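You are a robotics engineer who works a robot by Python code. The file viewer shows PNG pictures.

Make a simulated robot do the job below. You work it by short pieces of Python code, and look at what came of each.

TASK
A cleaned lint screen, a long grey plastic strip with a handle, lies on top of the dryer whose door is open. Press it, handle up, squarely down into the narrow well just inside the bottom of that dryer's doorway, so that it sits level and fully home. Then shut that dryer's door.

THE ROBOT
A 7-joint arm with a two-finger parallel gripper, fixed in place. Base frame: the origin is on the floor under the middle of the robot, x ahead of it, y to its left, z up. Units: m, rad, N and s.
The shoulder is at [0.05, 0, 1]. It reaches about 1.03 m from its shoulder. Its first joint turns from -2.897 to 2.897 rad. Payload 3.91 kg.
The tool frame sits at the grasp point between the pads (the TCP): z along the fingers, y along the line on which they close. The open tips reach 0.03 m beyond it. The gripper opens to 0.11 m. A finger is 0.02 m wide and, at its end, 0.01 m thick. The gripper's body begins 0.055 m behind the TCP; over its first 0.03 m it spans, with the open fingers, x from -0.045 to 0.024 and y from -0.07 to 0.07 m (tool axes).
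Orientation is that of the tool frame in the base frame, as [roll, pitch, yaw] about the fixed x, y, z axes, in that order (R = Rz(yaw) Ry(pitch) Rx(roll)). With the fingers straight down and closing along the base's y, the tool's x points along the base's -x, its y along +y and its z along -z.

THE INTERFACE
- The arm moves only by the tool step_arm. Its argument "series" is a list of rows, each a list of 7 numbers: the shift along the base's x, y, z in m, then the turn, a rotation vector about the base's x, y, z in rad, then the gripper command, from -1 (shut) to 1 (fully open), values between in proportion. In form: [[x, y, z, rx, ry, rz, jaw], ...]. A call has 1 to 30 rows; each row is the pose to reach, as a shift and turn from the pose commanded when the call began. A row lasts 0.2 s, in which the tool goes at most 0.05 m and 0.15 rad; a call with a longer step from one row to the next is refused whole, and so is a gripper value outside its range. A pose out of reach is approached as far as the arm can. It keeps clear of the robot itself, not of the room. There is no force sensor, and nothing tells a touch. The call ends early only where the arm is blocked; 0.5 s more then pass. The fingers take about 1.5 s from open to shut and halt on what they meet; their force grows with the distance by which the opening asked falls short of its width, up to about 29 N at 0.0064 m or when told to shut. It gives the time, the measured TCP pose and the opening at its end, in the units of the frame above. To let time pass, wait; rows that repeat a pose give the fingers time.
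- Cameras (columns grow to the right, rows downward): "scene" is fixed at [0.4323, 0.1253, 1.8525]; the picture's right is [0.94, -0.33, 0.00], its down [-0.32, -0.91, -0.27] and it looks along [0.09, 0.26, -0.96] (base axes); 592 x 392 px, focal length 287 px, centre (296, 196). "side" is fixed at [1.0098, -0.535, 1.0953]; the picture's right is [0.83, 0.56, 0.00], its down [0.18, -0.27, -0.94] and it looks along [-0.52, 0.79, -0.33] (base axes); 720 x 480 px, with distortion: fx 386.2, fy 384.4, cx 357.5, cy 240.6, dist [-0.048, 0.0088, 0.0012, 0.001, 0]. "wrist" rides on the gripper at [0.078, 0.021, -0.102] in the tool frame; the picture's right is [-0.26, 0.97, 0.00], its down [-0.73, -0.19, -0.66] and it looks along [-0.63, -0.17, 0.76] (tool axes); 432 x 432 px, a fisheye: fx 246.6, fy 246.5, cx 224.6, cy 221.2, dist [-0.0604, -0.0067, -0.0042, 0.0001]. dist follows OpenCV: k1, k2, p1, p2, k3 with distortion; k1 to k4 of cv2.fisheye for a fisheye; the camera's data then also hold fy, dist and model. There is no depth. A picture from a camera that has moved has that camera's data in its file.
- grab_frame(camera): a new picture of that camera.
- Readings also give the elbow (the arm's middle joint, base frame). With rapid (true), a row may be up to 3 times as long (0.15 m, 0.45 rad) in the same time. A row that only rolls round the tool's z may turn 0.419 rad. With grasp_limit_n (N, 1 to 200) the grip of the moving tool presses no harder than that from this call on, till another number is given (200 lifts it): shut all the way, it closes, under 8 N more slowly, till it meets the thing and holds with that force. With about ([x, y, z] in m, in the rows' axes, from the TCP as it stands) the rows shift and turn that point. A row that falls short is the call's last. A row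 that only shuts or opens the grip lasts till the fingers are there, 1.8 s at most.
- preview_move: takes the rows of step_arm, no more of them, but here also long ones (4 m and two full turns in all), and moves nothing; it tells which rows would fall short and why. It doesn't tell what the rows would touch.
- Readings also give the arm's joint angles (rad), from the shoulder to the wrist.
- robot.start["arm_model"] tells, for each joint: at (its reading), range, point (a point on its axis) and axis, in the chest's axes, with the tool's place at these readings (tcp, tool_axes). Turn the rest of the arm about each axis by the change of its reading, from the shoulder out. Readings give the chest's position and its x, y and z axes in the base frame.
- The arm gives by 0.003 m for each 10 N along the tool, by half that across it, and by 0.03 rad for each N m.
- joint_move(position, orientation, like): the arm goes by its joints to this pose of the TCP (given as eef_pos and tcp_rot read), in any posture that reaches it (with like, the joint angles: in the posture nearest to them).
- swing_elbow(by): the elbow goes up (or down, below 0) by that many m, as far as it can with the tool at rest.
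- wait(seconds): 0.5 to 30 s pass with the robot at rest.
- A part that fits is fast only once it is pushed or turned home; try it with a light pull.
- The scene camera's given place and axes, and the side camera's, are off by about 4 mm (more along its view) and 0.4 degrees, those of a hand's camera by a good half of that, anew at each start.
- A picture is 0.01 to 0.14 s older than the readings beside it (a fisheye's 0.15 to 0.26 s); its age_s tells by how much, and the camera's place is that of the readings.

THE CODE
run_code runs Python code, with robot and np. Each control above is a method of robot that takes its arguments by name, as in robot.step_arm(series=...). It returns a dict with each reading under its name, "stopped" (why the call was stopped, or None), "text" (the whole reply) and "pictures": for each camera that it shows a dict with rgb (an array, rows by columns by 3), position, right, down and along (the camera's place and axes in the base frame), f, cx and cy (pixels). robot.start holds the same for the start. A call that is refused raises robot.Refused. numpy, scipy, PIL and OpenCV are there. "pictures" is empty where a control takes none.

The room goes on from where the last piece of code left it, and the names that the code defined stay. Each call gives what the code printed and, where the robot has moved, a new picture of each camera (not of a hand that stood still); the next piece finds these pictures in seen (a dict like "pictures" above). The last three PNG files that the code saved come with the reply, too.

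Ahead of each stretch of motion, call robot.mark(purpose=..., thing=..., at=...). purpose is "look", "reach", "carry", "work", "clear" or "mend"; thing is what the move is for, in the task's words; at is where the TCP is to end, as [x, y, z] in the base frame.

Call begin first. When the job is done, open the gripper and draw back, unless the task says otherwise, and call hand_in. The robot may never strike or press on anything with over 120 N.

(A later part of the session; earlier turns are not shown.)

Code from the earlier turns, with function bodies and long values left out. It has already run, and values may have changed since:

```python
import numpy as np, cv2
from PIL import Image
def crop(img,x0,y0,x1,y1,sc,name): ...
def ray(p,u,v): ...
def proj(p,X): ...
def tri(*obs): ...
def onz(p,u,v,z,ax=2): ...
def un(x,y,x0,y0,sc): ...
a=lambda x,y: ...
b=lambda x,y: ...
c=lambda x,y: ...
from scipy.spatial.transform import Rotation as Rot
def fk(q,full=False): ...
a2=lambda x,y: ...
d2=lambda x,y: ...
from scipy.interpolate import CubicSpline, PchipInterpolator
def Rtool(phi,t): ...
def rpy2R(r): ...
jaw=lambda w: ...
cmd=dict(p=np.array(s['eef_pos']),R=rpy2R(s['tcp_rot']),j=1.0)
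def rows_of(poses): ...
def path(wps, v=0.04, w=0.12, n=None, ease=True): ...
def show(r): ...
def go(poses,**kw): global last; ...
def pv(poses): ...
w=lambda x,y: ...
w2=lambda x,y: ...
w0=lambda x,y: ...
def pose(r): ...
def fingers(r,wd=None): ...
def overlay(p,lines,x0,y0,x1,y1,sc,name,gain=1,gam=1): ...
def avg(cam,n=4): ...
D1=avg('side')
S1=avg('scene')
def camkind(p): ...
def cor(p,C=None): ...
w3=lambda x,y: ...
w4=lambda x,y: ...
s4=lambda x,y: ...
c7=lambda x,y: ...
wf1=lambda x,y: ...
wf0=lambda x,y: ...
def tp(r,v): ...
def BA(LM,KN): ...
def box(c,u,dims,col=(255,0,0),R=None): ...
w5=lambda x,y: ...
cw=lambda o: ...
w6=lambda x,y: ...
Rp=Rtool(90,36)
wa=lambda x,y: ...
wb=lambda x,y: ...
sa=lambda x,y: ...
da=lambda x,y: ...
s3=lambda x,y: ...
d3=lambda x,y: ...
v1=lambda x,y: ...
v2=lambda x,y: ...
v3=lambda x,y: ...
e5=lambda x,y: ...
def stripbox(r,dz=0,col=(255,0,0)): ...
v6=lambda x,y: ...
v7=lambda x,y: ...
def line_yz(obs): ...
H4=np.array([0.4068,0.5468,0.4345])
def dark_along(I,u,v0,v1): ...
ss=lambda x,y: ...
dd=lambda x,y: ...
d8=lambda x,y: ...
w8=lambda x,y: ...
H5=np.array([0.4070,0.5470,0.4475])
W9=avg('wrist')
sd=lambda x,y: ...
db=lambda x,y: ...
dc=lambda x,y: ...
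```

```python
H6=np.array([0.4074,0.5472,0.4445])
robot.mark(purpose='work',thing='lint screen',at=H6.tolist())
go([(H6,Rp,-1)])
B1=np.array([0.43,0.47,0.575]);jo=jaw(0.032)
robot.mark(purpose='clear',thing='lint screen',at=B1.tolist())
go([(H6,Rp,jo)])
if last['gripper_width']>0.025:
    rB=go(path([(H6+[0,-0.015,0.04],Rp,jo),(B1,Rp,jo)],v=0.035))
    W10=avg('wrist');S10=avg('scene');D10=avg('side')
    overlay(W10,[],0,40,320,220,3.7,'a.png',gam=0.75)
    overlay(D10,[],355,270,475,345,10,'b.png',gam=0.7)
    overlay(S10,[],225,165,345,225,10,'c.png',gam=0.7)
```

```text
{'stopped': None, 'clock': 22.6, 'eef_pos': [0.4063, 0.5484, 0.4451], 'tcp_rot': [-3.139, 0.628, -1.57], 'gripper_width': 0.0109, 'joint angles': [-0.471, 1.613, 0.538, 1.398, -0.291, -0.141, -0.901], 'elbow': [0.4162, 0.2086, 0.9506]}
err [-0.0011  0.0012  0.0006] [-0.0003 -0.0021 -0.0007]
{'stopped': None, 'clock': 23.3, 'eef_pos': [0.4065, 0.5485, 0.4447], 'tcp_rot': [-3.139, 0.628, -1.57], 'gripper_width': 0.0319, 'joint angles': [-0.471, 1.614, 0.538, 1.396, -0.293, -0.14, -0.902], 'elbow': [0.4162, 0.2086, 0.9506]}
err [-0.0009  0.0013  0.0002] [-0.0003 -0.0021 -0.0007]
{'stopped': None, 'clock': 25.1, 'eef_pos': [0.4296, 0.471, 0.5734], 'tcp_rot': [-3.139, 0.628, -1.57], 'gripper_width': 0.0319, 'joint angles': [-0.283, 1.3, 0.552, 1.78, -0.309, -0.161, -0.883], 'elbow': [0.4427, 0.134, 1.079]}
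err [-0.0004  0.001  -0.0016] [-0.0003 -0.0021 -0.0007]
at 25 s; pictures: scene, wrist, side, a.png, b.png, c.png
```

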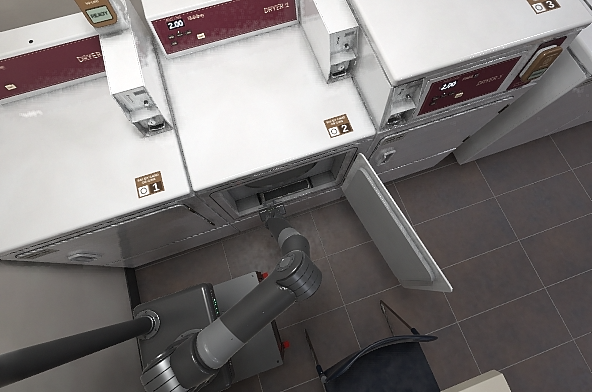

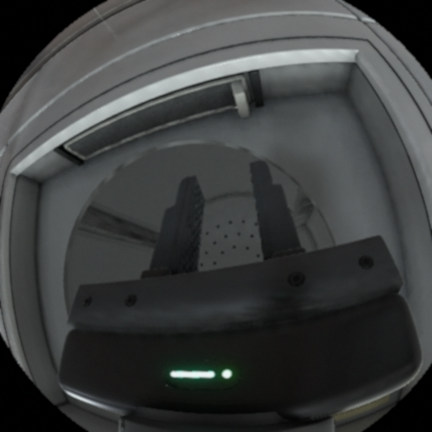

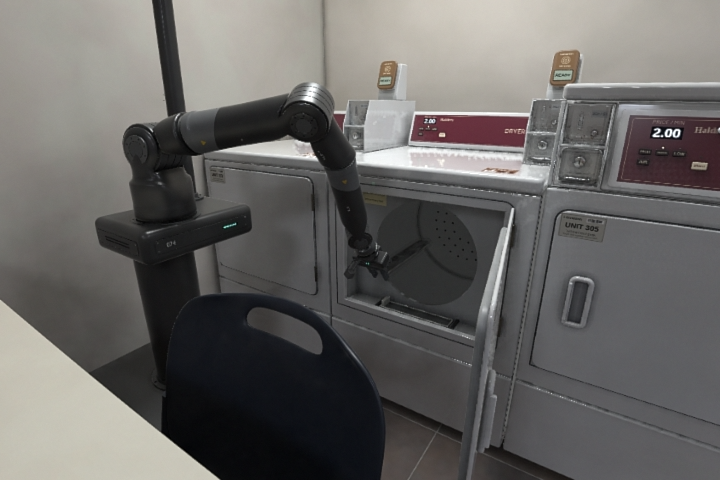

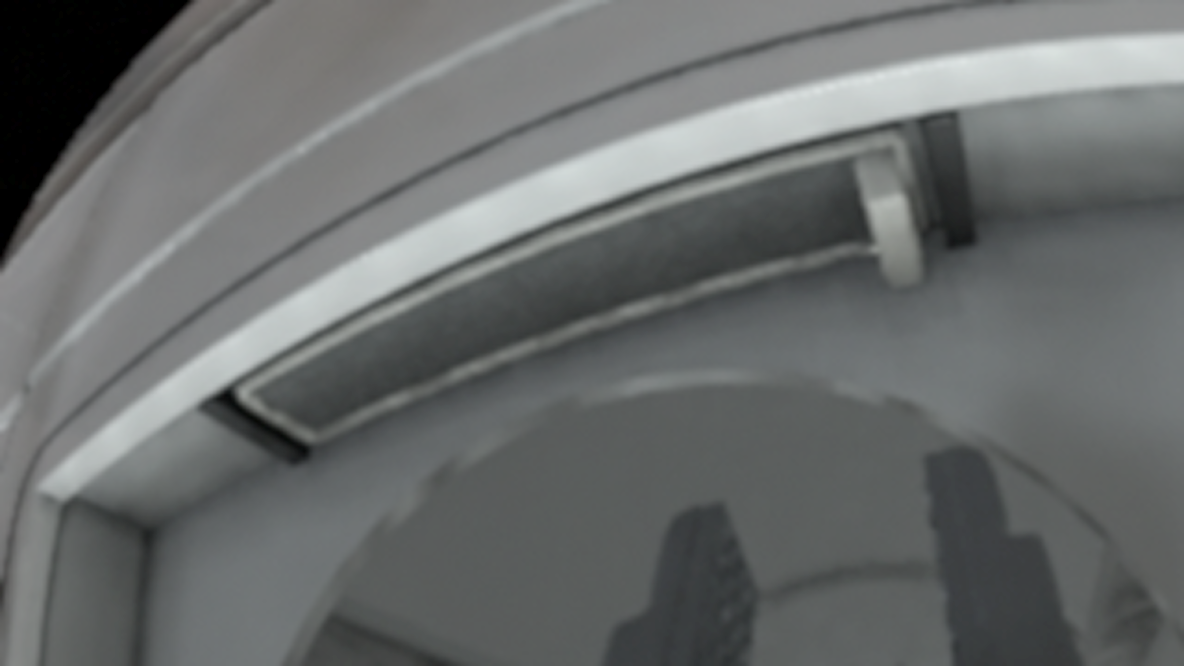

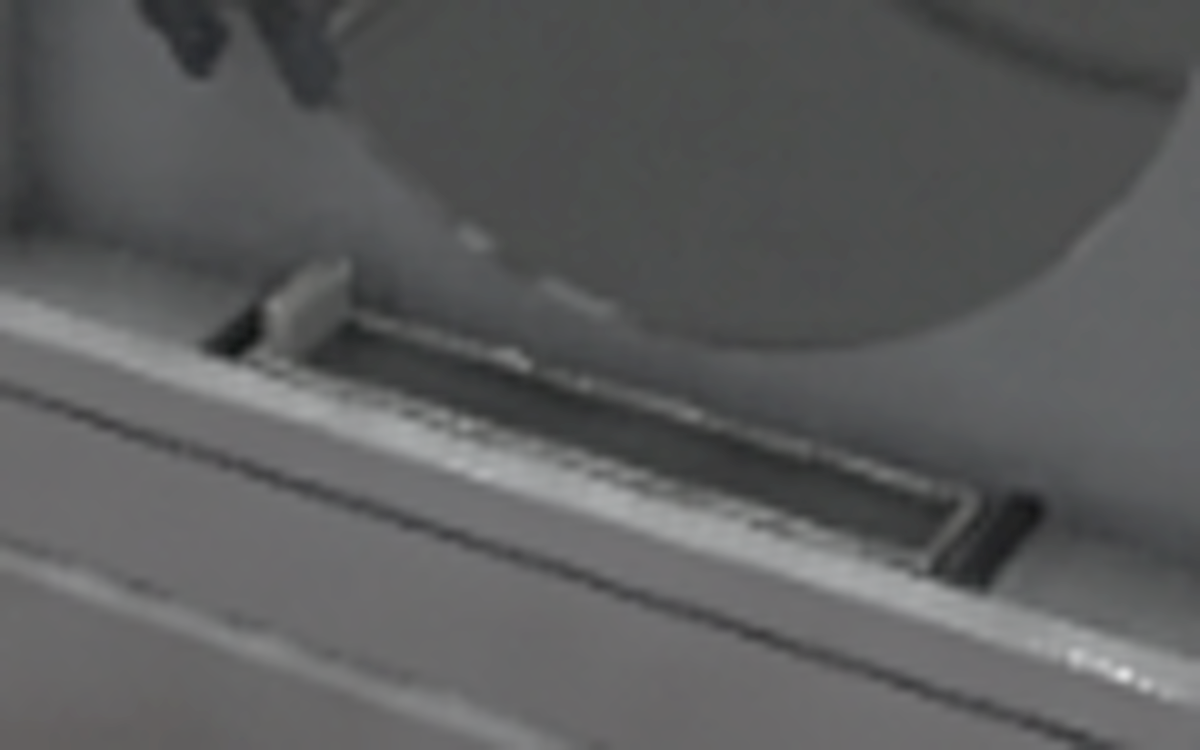

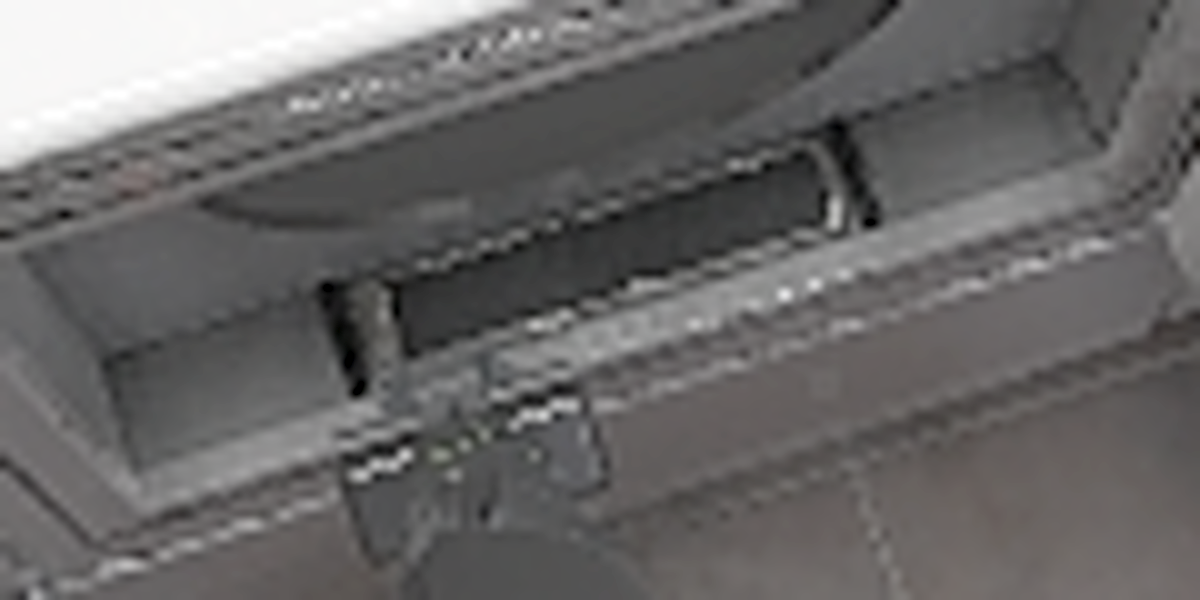

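```python
HG=np.array([0.821,0.498,0]);ZT=0.849;rho=0.45
def grid(xs,ys,zs,n=5): return np.array([[x,y,z] for x in np.linspace(*xs,n) for y in np.linspace(*ys,n) for z in np.linspace(*zs,n)])
FING=np.vstack([np.array([[x,y,z] for x in(-.01,.01) for y in(-.01,.01) for z in np.linspace(0,0.03,16)]),np.array([[x,y,z] for x in(-.01,.01) for y in(-.016,.016) for z in np.linspace(-.055,0,28)])])
BODY=np.vstack([grid((-.045,.024),(-.07,.07),(-.085,-.055),7),grid((-.05,.04),(-.07,.07),(-.12,-.085),7),grid((.065,.105),(.003,.043),(-.13,-.09)),grid((-.045,.045),(-.045,.045),(-.25,-.12))])
def dn(th): th=np.radians(th);return np.array([np.cos(th),np.sin(th),0]),np.array([-np.sin(th),np.cos(th),0])
def boxd(Q,lo,hi): return np.linalg.norm(np.maximum(0,np.maximum(np.array(lo)-Q,Q-np.array(hi))),axis=1).min()
def clear(p,R,th,pts):
    X=p+pts@R.T;d,n=dn(th);Q=np.stack([(X-HG)@d,(X-HG)@n,X[:,2]],1)
    return min(boxd(Q,[0,-0.011,0.385],[0.59,-0.0015,ZT]),boxd(Q,[0.03,-0.04,0.41],[0.56,-0.01,0.82]),boxd(Q,[0.47,0,0.53],[0.56,0.02,0.70])),boxd(X,[-0.5,0.495,0.86],[1.6,1.2,0.925])
TH=np.array([-79.8,-95,-110,-130,-150,-168,-181.]);ft=PchipInterpolator(-TH,[27,15,8,12,29,46,55]);fph=PchipInterpolator(-TH,[0,6,22,50,75,88,90])
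def push(th,gap=0):
    R=Rtool(float(fph(-th)),float(ft(-th)));d,n=dn(th);F=FING@R.T
    z=0.812-F[:,2].min();m=F[F[:,2]+z<=ZT]
    tipo=R[:,2]*0.03
    p=HG+d*(rho-tipo@d)+n*(-0.0015-(m@n).min()+gap);p[2]=z
    return p,R,-1
st=push(-79.8,0.016);print(st[0],np.linalg.norm(st[0]-0.205*st[1][:,2]-[0.05,0,1]))
tr=path([(np.array([0.52,0.33,0.73]),Rtool(65,32),-1),(np.array([0.72,0.14,0.90]),Rtool(22,27),-1),(np.array([0.885,0.065,0.912]),Rtool(2,27),-1),(st[0]+[0.002,0,0.035],st[1],-1),st],v=0.043)
tr=[(p,R,-1) for p,R,j in tr]
for p,R,j in tr: print(p,np.round(clear(p,R,-79.8,FING),3),np.round(clear(p,R,-79.8,BODY),3),round(np.linalg.norm(p-0.205*R[:,2]-[0.05,0,1]),3))
ths=np.linspace(-79.8,-180,21)
for th in ths:
    p,R,j=push(th);print(round(th),p,np.round(clear(p,R,th,FING),3),np.round(clear(p,R,th,BODY),3))
pv(tr[1::2]+[st]+[push(t) for t in ths[::2]])
```

```text
[0.9304 0.0629 0.8433] 0.7902969695484082
[0.4332 0.4635 0.5827] [0.338 0.233] [0.284 0.142] 0.571
[0.4433 0.4441 0.6055] [0.327 0.217] [0.274 0.14 ] 0.553
[0.4581 0.4185 0.6351] [0.314 0.199] [0.263 0.134] 0.532
[0.4742 0.393  0.6637] [0.301 0.188] [0.253 0.13 ] 0.515
[0.4916 0.3676 0.6912] [0.287 0.185] [0.242 0.13 ] 0.503
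[0.5102 0.3426 0.7174] [0.272 0.189] [0.23  0.136] 0.495
[0.53   0.3176 0.7426] [0.256 0.196] [0.217 0.144] 0.491
[0.5512 0.2921 0.7693] [0.238 0.206] [0.205 0.158] 0.491
[0.574  0.2664 0.7969] [0.22 0.22] [0.195 0.177] 0.496
[0.5982 0.2407 0.8238] [0.2   0.237] [0.189 0.197] 0.507
[0.6239 0.2156 0.8488] [0.179 0.259] [0.186 0.218] 0.522
[0.6511 0.1913 0.8704] [0.159 0.282] [0.184 0.24 ] 0.541
[0.6795 0.1683 0.8872] [0.14  0.307] [0.183 0.261] 0.564
[0.7094 0.1469 0.898 ] [0.121 0.33 ] [0.176 0.281] 0.589
[0.7416 0.1264 0.9029] [0.101 0.351] [0.163 0.301] 0.617
[0.7787 0.1044 0.9067] [0.08  0.373] [0.15  0.323] 0.65
[0.8184 0.0843 0.9097] [0.057 0.393] [0.138 0.343] 0.686
[0.8577 0.0699 0.9116] [0.039 0.408] [0.121 0.358] 0.724
[0.8952 0.0644 0.9102] [0.03  0.414] [0.103 0.363] 0.76
[0.9314 0.0629 0.8831] [0.033 0.416] [0.072 0.362] 0.794
[0.9317 0.0629 0.8549] [0.02  0.416] [0.044 0.362] 0.792
[0.9304 0.0629 0.8433] [0.014 0.416] [0.032 0.362] 0.79
-80 [0.9147 0.0601 0.8433] [0.    0.419] [0.033 0.365]
-85 [0.8736 0.0518 0.8435] [0.    0.427] [0.039 0.373]
-90 [0.8338 0.0475 0.8436] [0.    0.431] [0.042 0.376]
-95 [0.796  0.047  0.8436] [0.    0.431] [0.041 0.375]
-100 [0.7578 0.0501 0.8434] [0.    0.428] [0.043 0.37 ]
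-105 [0.7205 0.0566 0.8432] [0.    0.421] [0.045 0.361]
-110 [0.6833 0.0663 0.8431] [0.   0.41] [0.045 0.35 ]
-115 [0.6464 0.0791 0.8431] [0.    0.397] [0.045 0.337]
-120 [0.6099 0.0953 0.8432] [0.    0.381] [0.045 0.322]
-125 [0.5741 0.1151 0.8433] [0.    0.362] [0.044 0.305]
-130 [0.5395 0.1387 0.8434] [0.    0.339] [0.043 0.286]
-135 [0.5095 0.1627 0.8436] [0.    0.315] [0.042 0.269]
-140 [0.4807 0.1895 0.8436] [0.    0.287] [0.039 0.252]
-145 [0.4553 0.2182 0.8435] [0.    0.256] [0.035 0.235]
-150 [0.4336 0.2484 0.8431] [0.    0.225] [0.032 0.216]
-155 [0.415  0.2811 0.8425] [0.    0.191] [0.037 0.194]
-160 [0.3996 0.3158 0.8417] [0.    0.156] [0.045 0.171]
-165 [0.3875 0.3525 0.8407] [0.    0.119] [0.053 0.144]
-170 [0.3785 0.3906 0.8396] [0.    0.082] [0.06  0.113]
-175 [0.373  0.4296 0.8386] [0.    0.048] [0.067 0.079]
-180 [0.371  0.4693 0.8376] [0.    0.023] [0.073 0.044]
every row is in reach
at 25 s; pictures: scene, wrist, side
```

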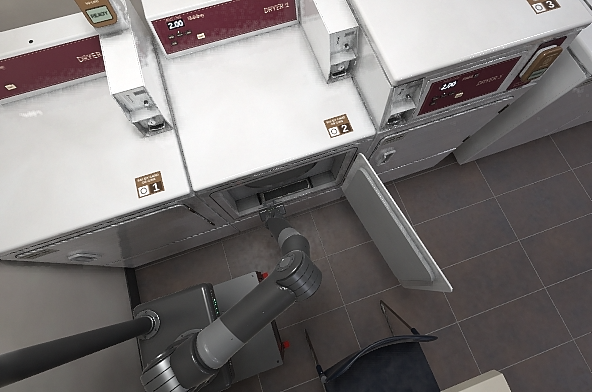

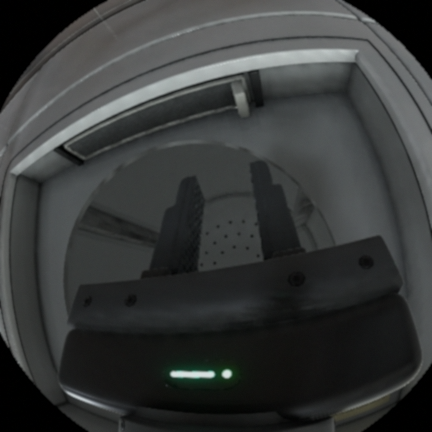

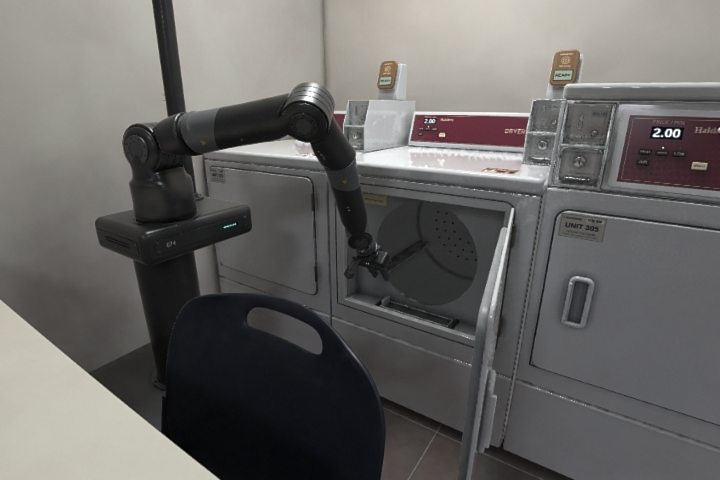

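```python
robot.mark(purpose='reach',thing="dryer's door",at=st[0].tolist())
rS=go(tr)
D11=avg('side');W11=avg('wrist')
overlay(D11,[],400,130,620,400,4,'a.png',gam=0.8)
```

```text
{'stopped': None, 'clock': 30.0, 'eef_pos': [0.9297, 0.0641, 0.8433], 'tcp_rot': [-3.14, 0.473, 3.139], 'gripper_width': 0.0001, 'joint angles': [-0.14, 1.168, -0.159, 0.768, 0.134, 0.744, 0.038], 'elbow': [0.4487, 0.0497, 1.1308]}
err [-0.0007  0.0012  0.    ] [-0.0014 -0.0018 -0.0033]
at 30 s; pictures: scene, wrist, side, a.png
```

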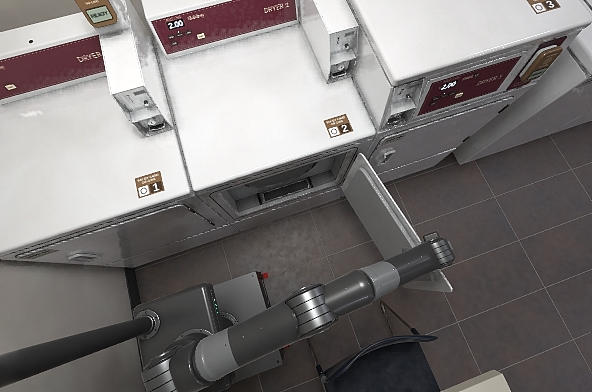

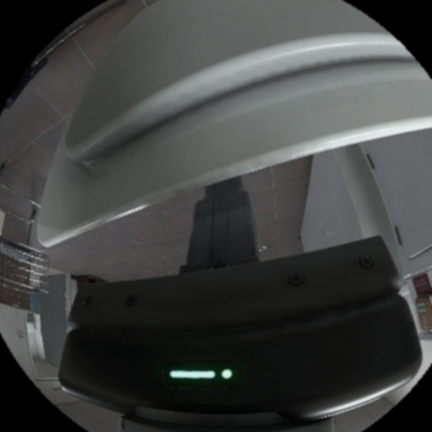

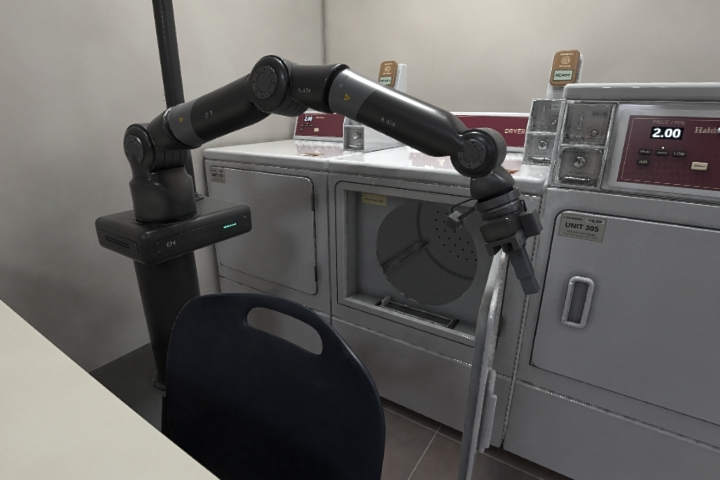

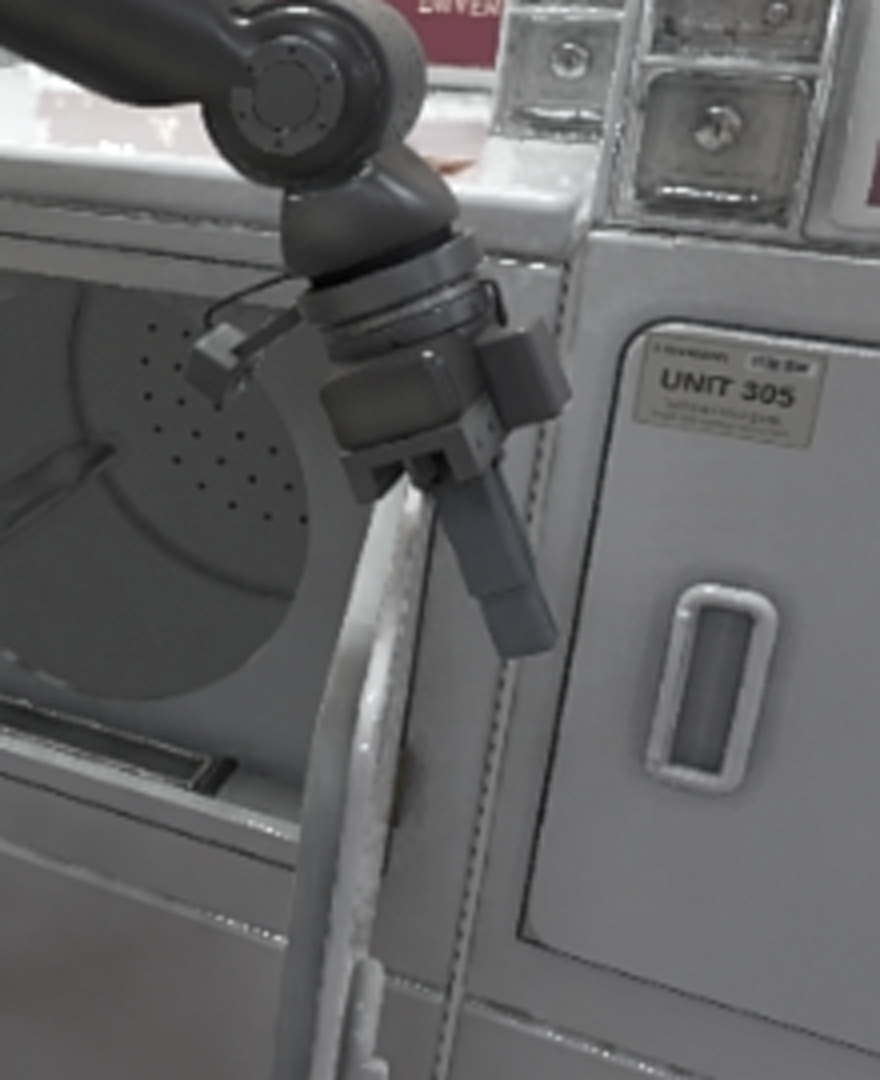

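```python
sp=np.array([1,1.5,2.2,3,3.7]+[4.3]*17+[3.9,3.4,2.9,2.3,1.8,1.3,0.9,0.5]);sp=sp/sp.sum()*102.4
ths=-77.8-np.cumsum(sp)
pa=[push(min(t,-79.8),max(0,(t+79.8)/2*0.016)) for t in ths]
print(len(pa),ths[-1],pa[-1][0],max(Rot.from_matrix(pa[i+1][1]@pa[i][1].T).magnitude() for i in range(29)))
robot.mark(purpose='work',thing="dryer's door",at=pa[-1][0].tolist())
rP=go(pa)
D12=avg('side');S12=avg('scene');W12=avg('wrist')
overlay(D12,[],300,130,560,400,4,'a.png',gam=0.8)
overlay(S12,[],170,130,400,260,5,'b.png',gam=0.8)
```

```text
30 -180.2 [0.371  0.4708 0.8376] 0.1231963575628725
{'stopped': None, 'clock': 36.3, 'eef_pos': [0.3705, 0.4705, 0.8373], 'tcp_rot': [-3.141, 0.949, -1.572], 'gripper_width': 0.0001, 'joint angles': [0.127, 1.028, 1.084, 2.199, 0.072, -0.23, -1.236], 'elbow': [0.4199, -0.01, 1.1998]}
err [-0.0005 -0.0003 -0.0003] [-0.0026 -0.0003 -0.0015]
at 36 s; pictures: scene, wrist, side, a.png, b.png
```

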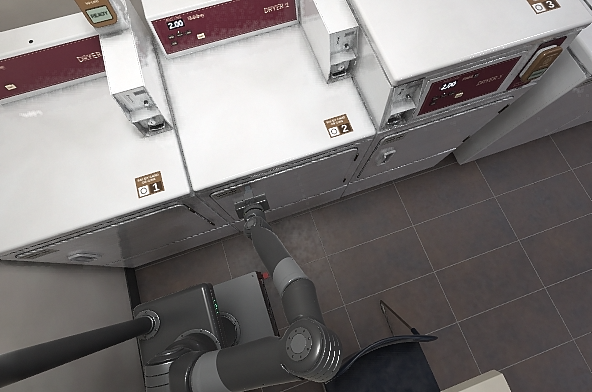

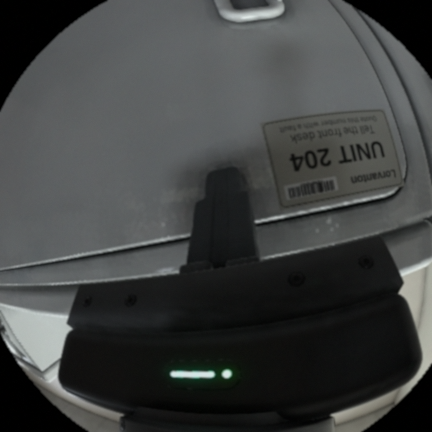

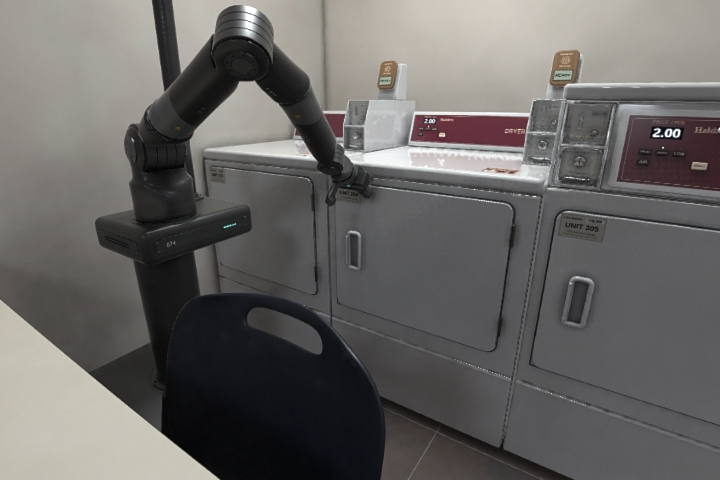

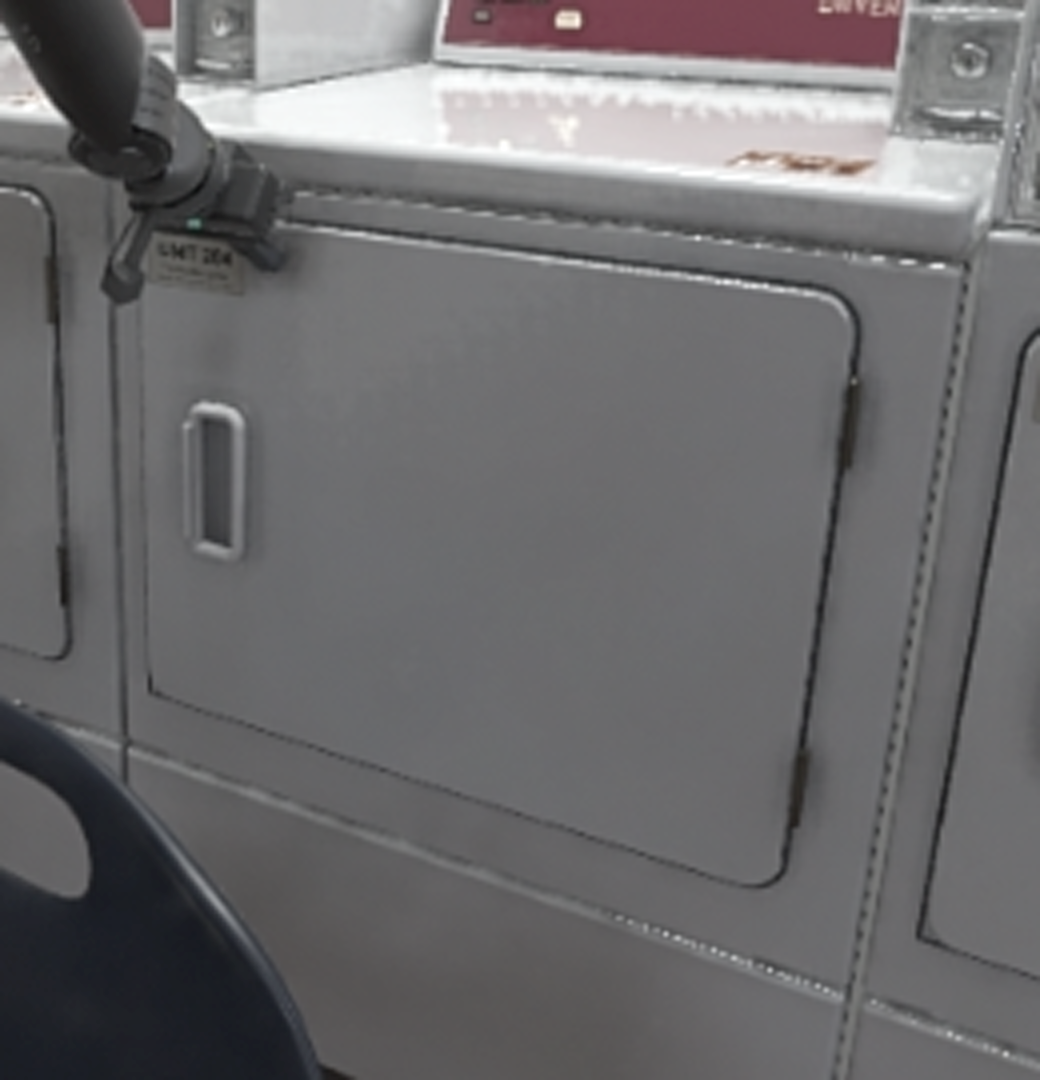

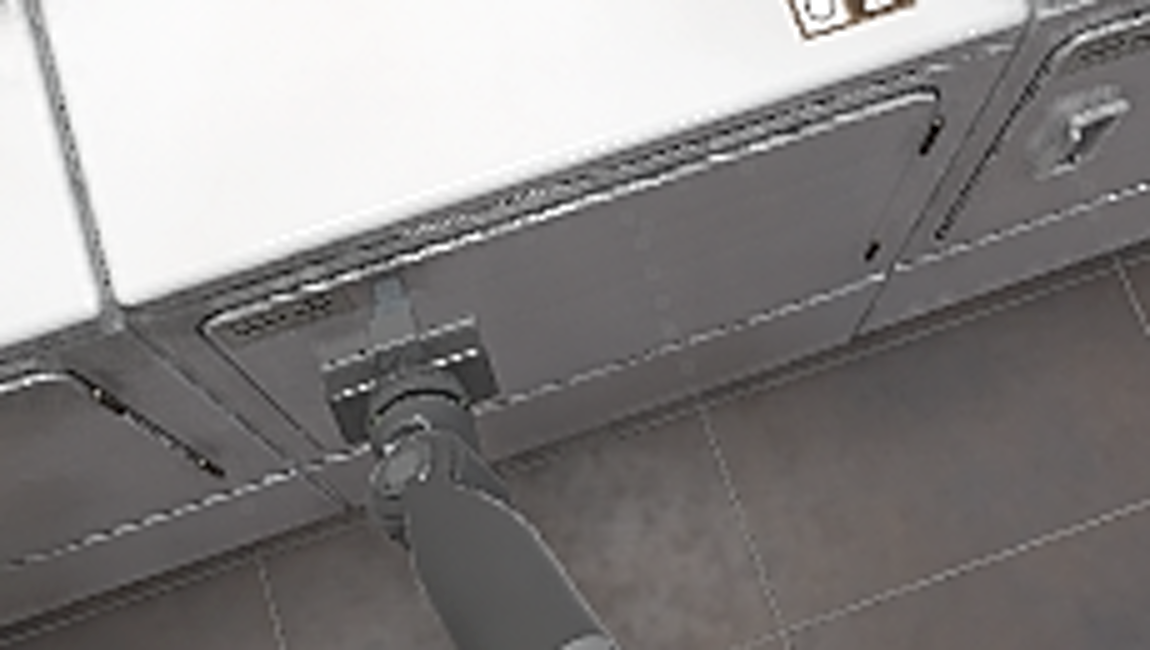

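```python
p0=cmd['p'].copy();Rd=cmd['R'].copy()
robot.mark(purpose='work',thing="dryer's door",at=(p0+[0,0.005,0]).tolist())
rP2=go([(p0+[0,0.003,0],Rd,-1),(p0+[0,0.005,0],Rd,-1)])
W13=avg('wrist')
Image.fromarray(np.vstack([cv2.resize(I['rgb'][90:250,180:432],None,fx=3.5,fy=3.5,interpolation=cv2.INTER_CUBIC) for I in (W12,W13)])).save('a.png')
```

```text
{'stopped': None, 'clock': 36.9, 'eef_pos': [0.3705, 0.4706, 0.8374], 'tcp_rot': [3.139, 0.944, -1.575], 'gripper_width': 0.0001, 'joint angles': [0.124, 1.021, 1.08, 2.197, 0.077, -0.227, -1.232], 'elbow': [0.4182, -0.0085, 1.2064]}
err [-0.0005 -0.0052 -0.0002] [-0.0076  0.0015 -0.0019]
at 37 s; pictures: scene, wrist, side, a.png
```

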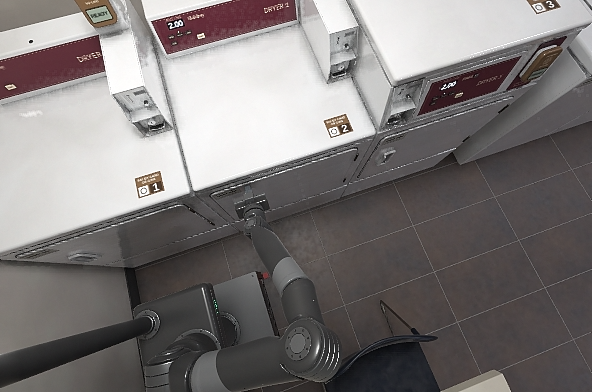

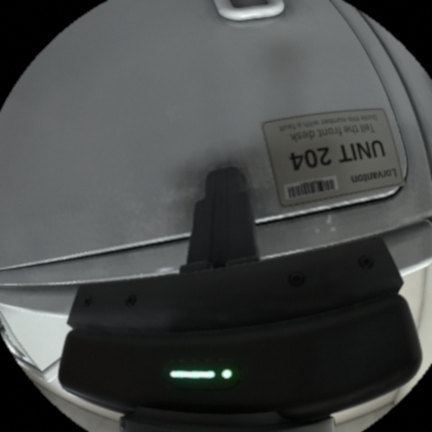

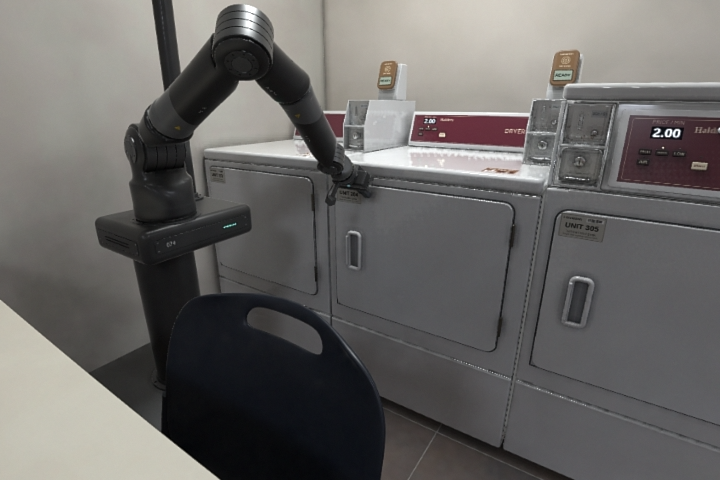

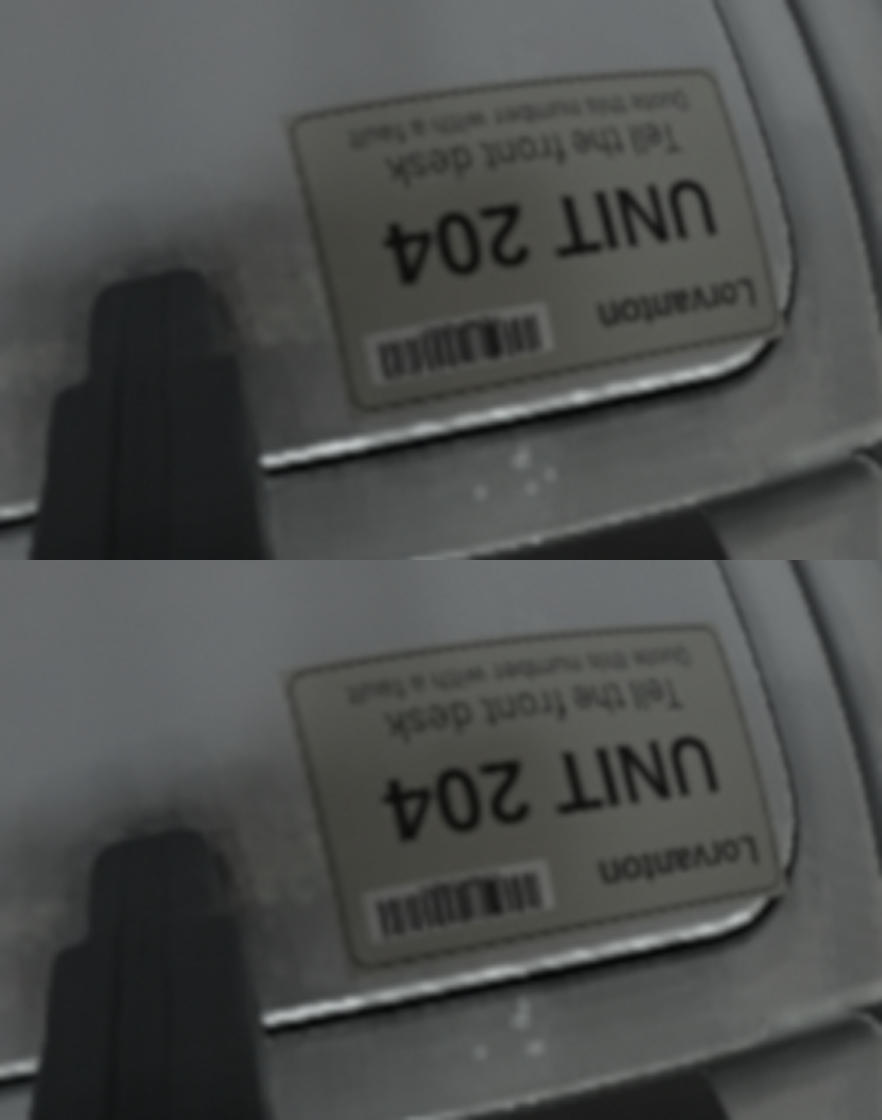

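```python
E=p0+[0.01,-0.12,0.06]
robot.mark(purpose='clear',thing="dryer's door",at=E.tolist())
pa=path([(E,Rd,1)],v=0.028)
pa=[(p,R,-1 if i<1 else 1) for i,(p,R,j) in enumerate(pa)]
rE=go(pa)
D14=avg('side');S14=avg('scene');W14=avg('wrist')
overlay(D14,[],200,130,560,400,3.2,'a.png',gam=0.8)
overlay(S14,[],100,130,400,260,4,'b.png',gam=0.8)
roi=(slice(205,345),slice(338,520))
print('door shift px',cv2.phaseCorrelate(D12['rgb'][225:275,340:370].mean(2),D14['rgb'][225:275,340:370].mean(2)))
```

```text
{'stopped': None, 'clock': 38.8, 'eef_pos': [0.3802, 0.3504, 0.8984], 'tcp_rot': [3.14, 0.95, -1.571], 'gripper_width': 0.1081, 'joint angles': [0.55, 0.922, 1.281, 2.379, -0.005, -0.044, -1.213], 'elbow': [0.3602, -0.1454, 1.2477]}
err [-0.0008 -0.0004  0.0008] [-0.0016  0.0009  0.0013]
door shift px ((0.027161457955710233, -0.0028400325470201437), 0.9602446807237428)
at 39 s; pictures: scene, wrist, side, a.png, b.png
```

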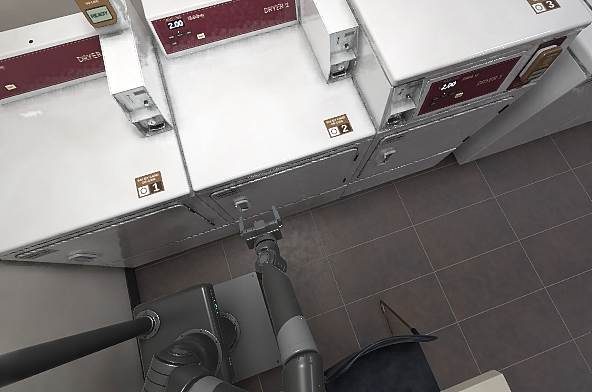

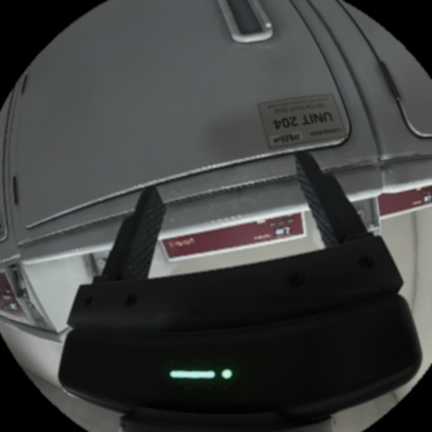

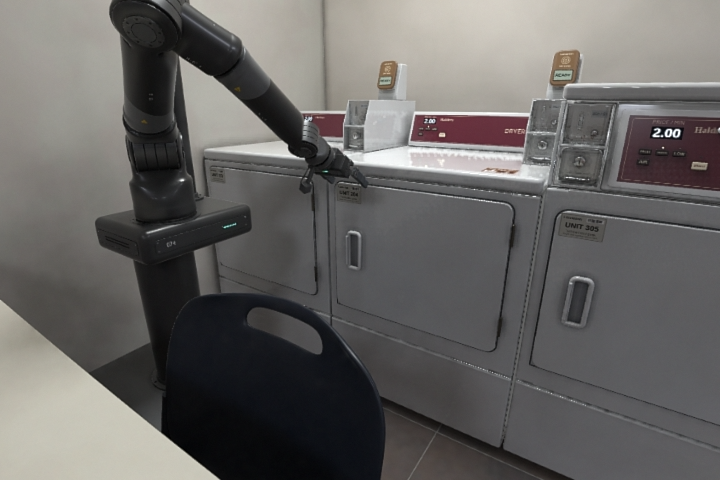

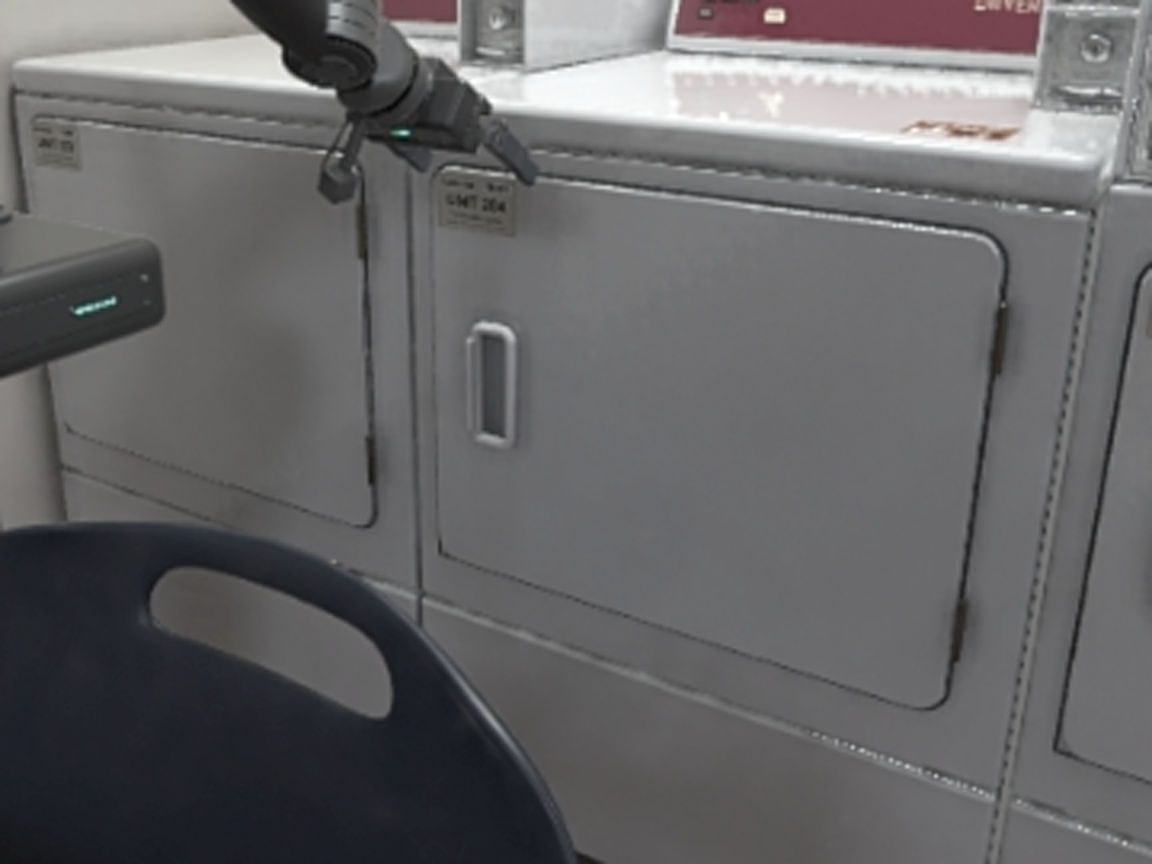

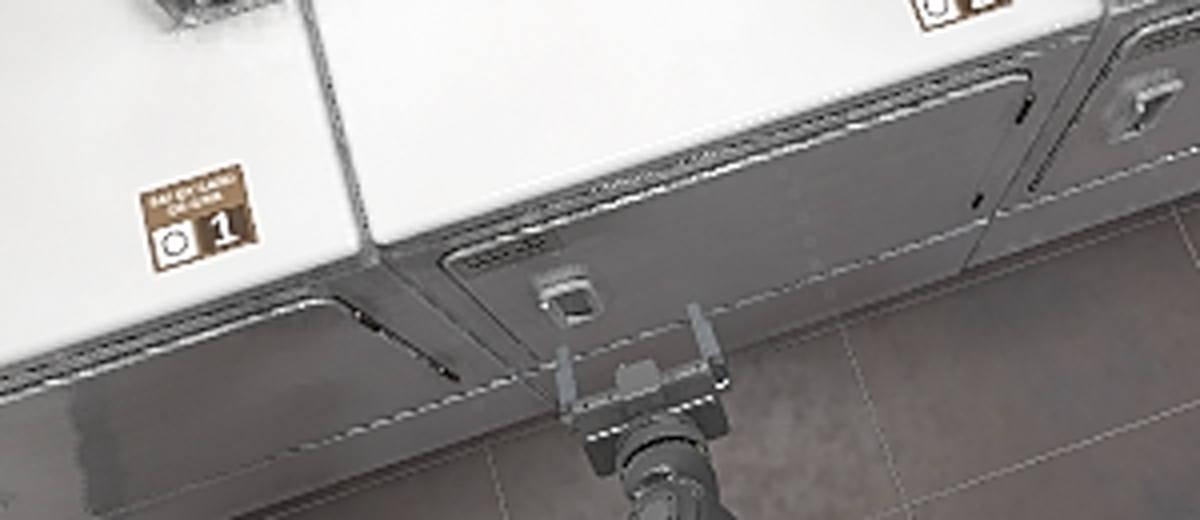

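Request:
hand_in()

```text
Handed in.
```

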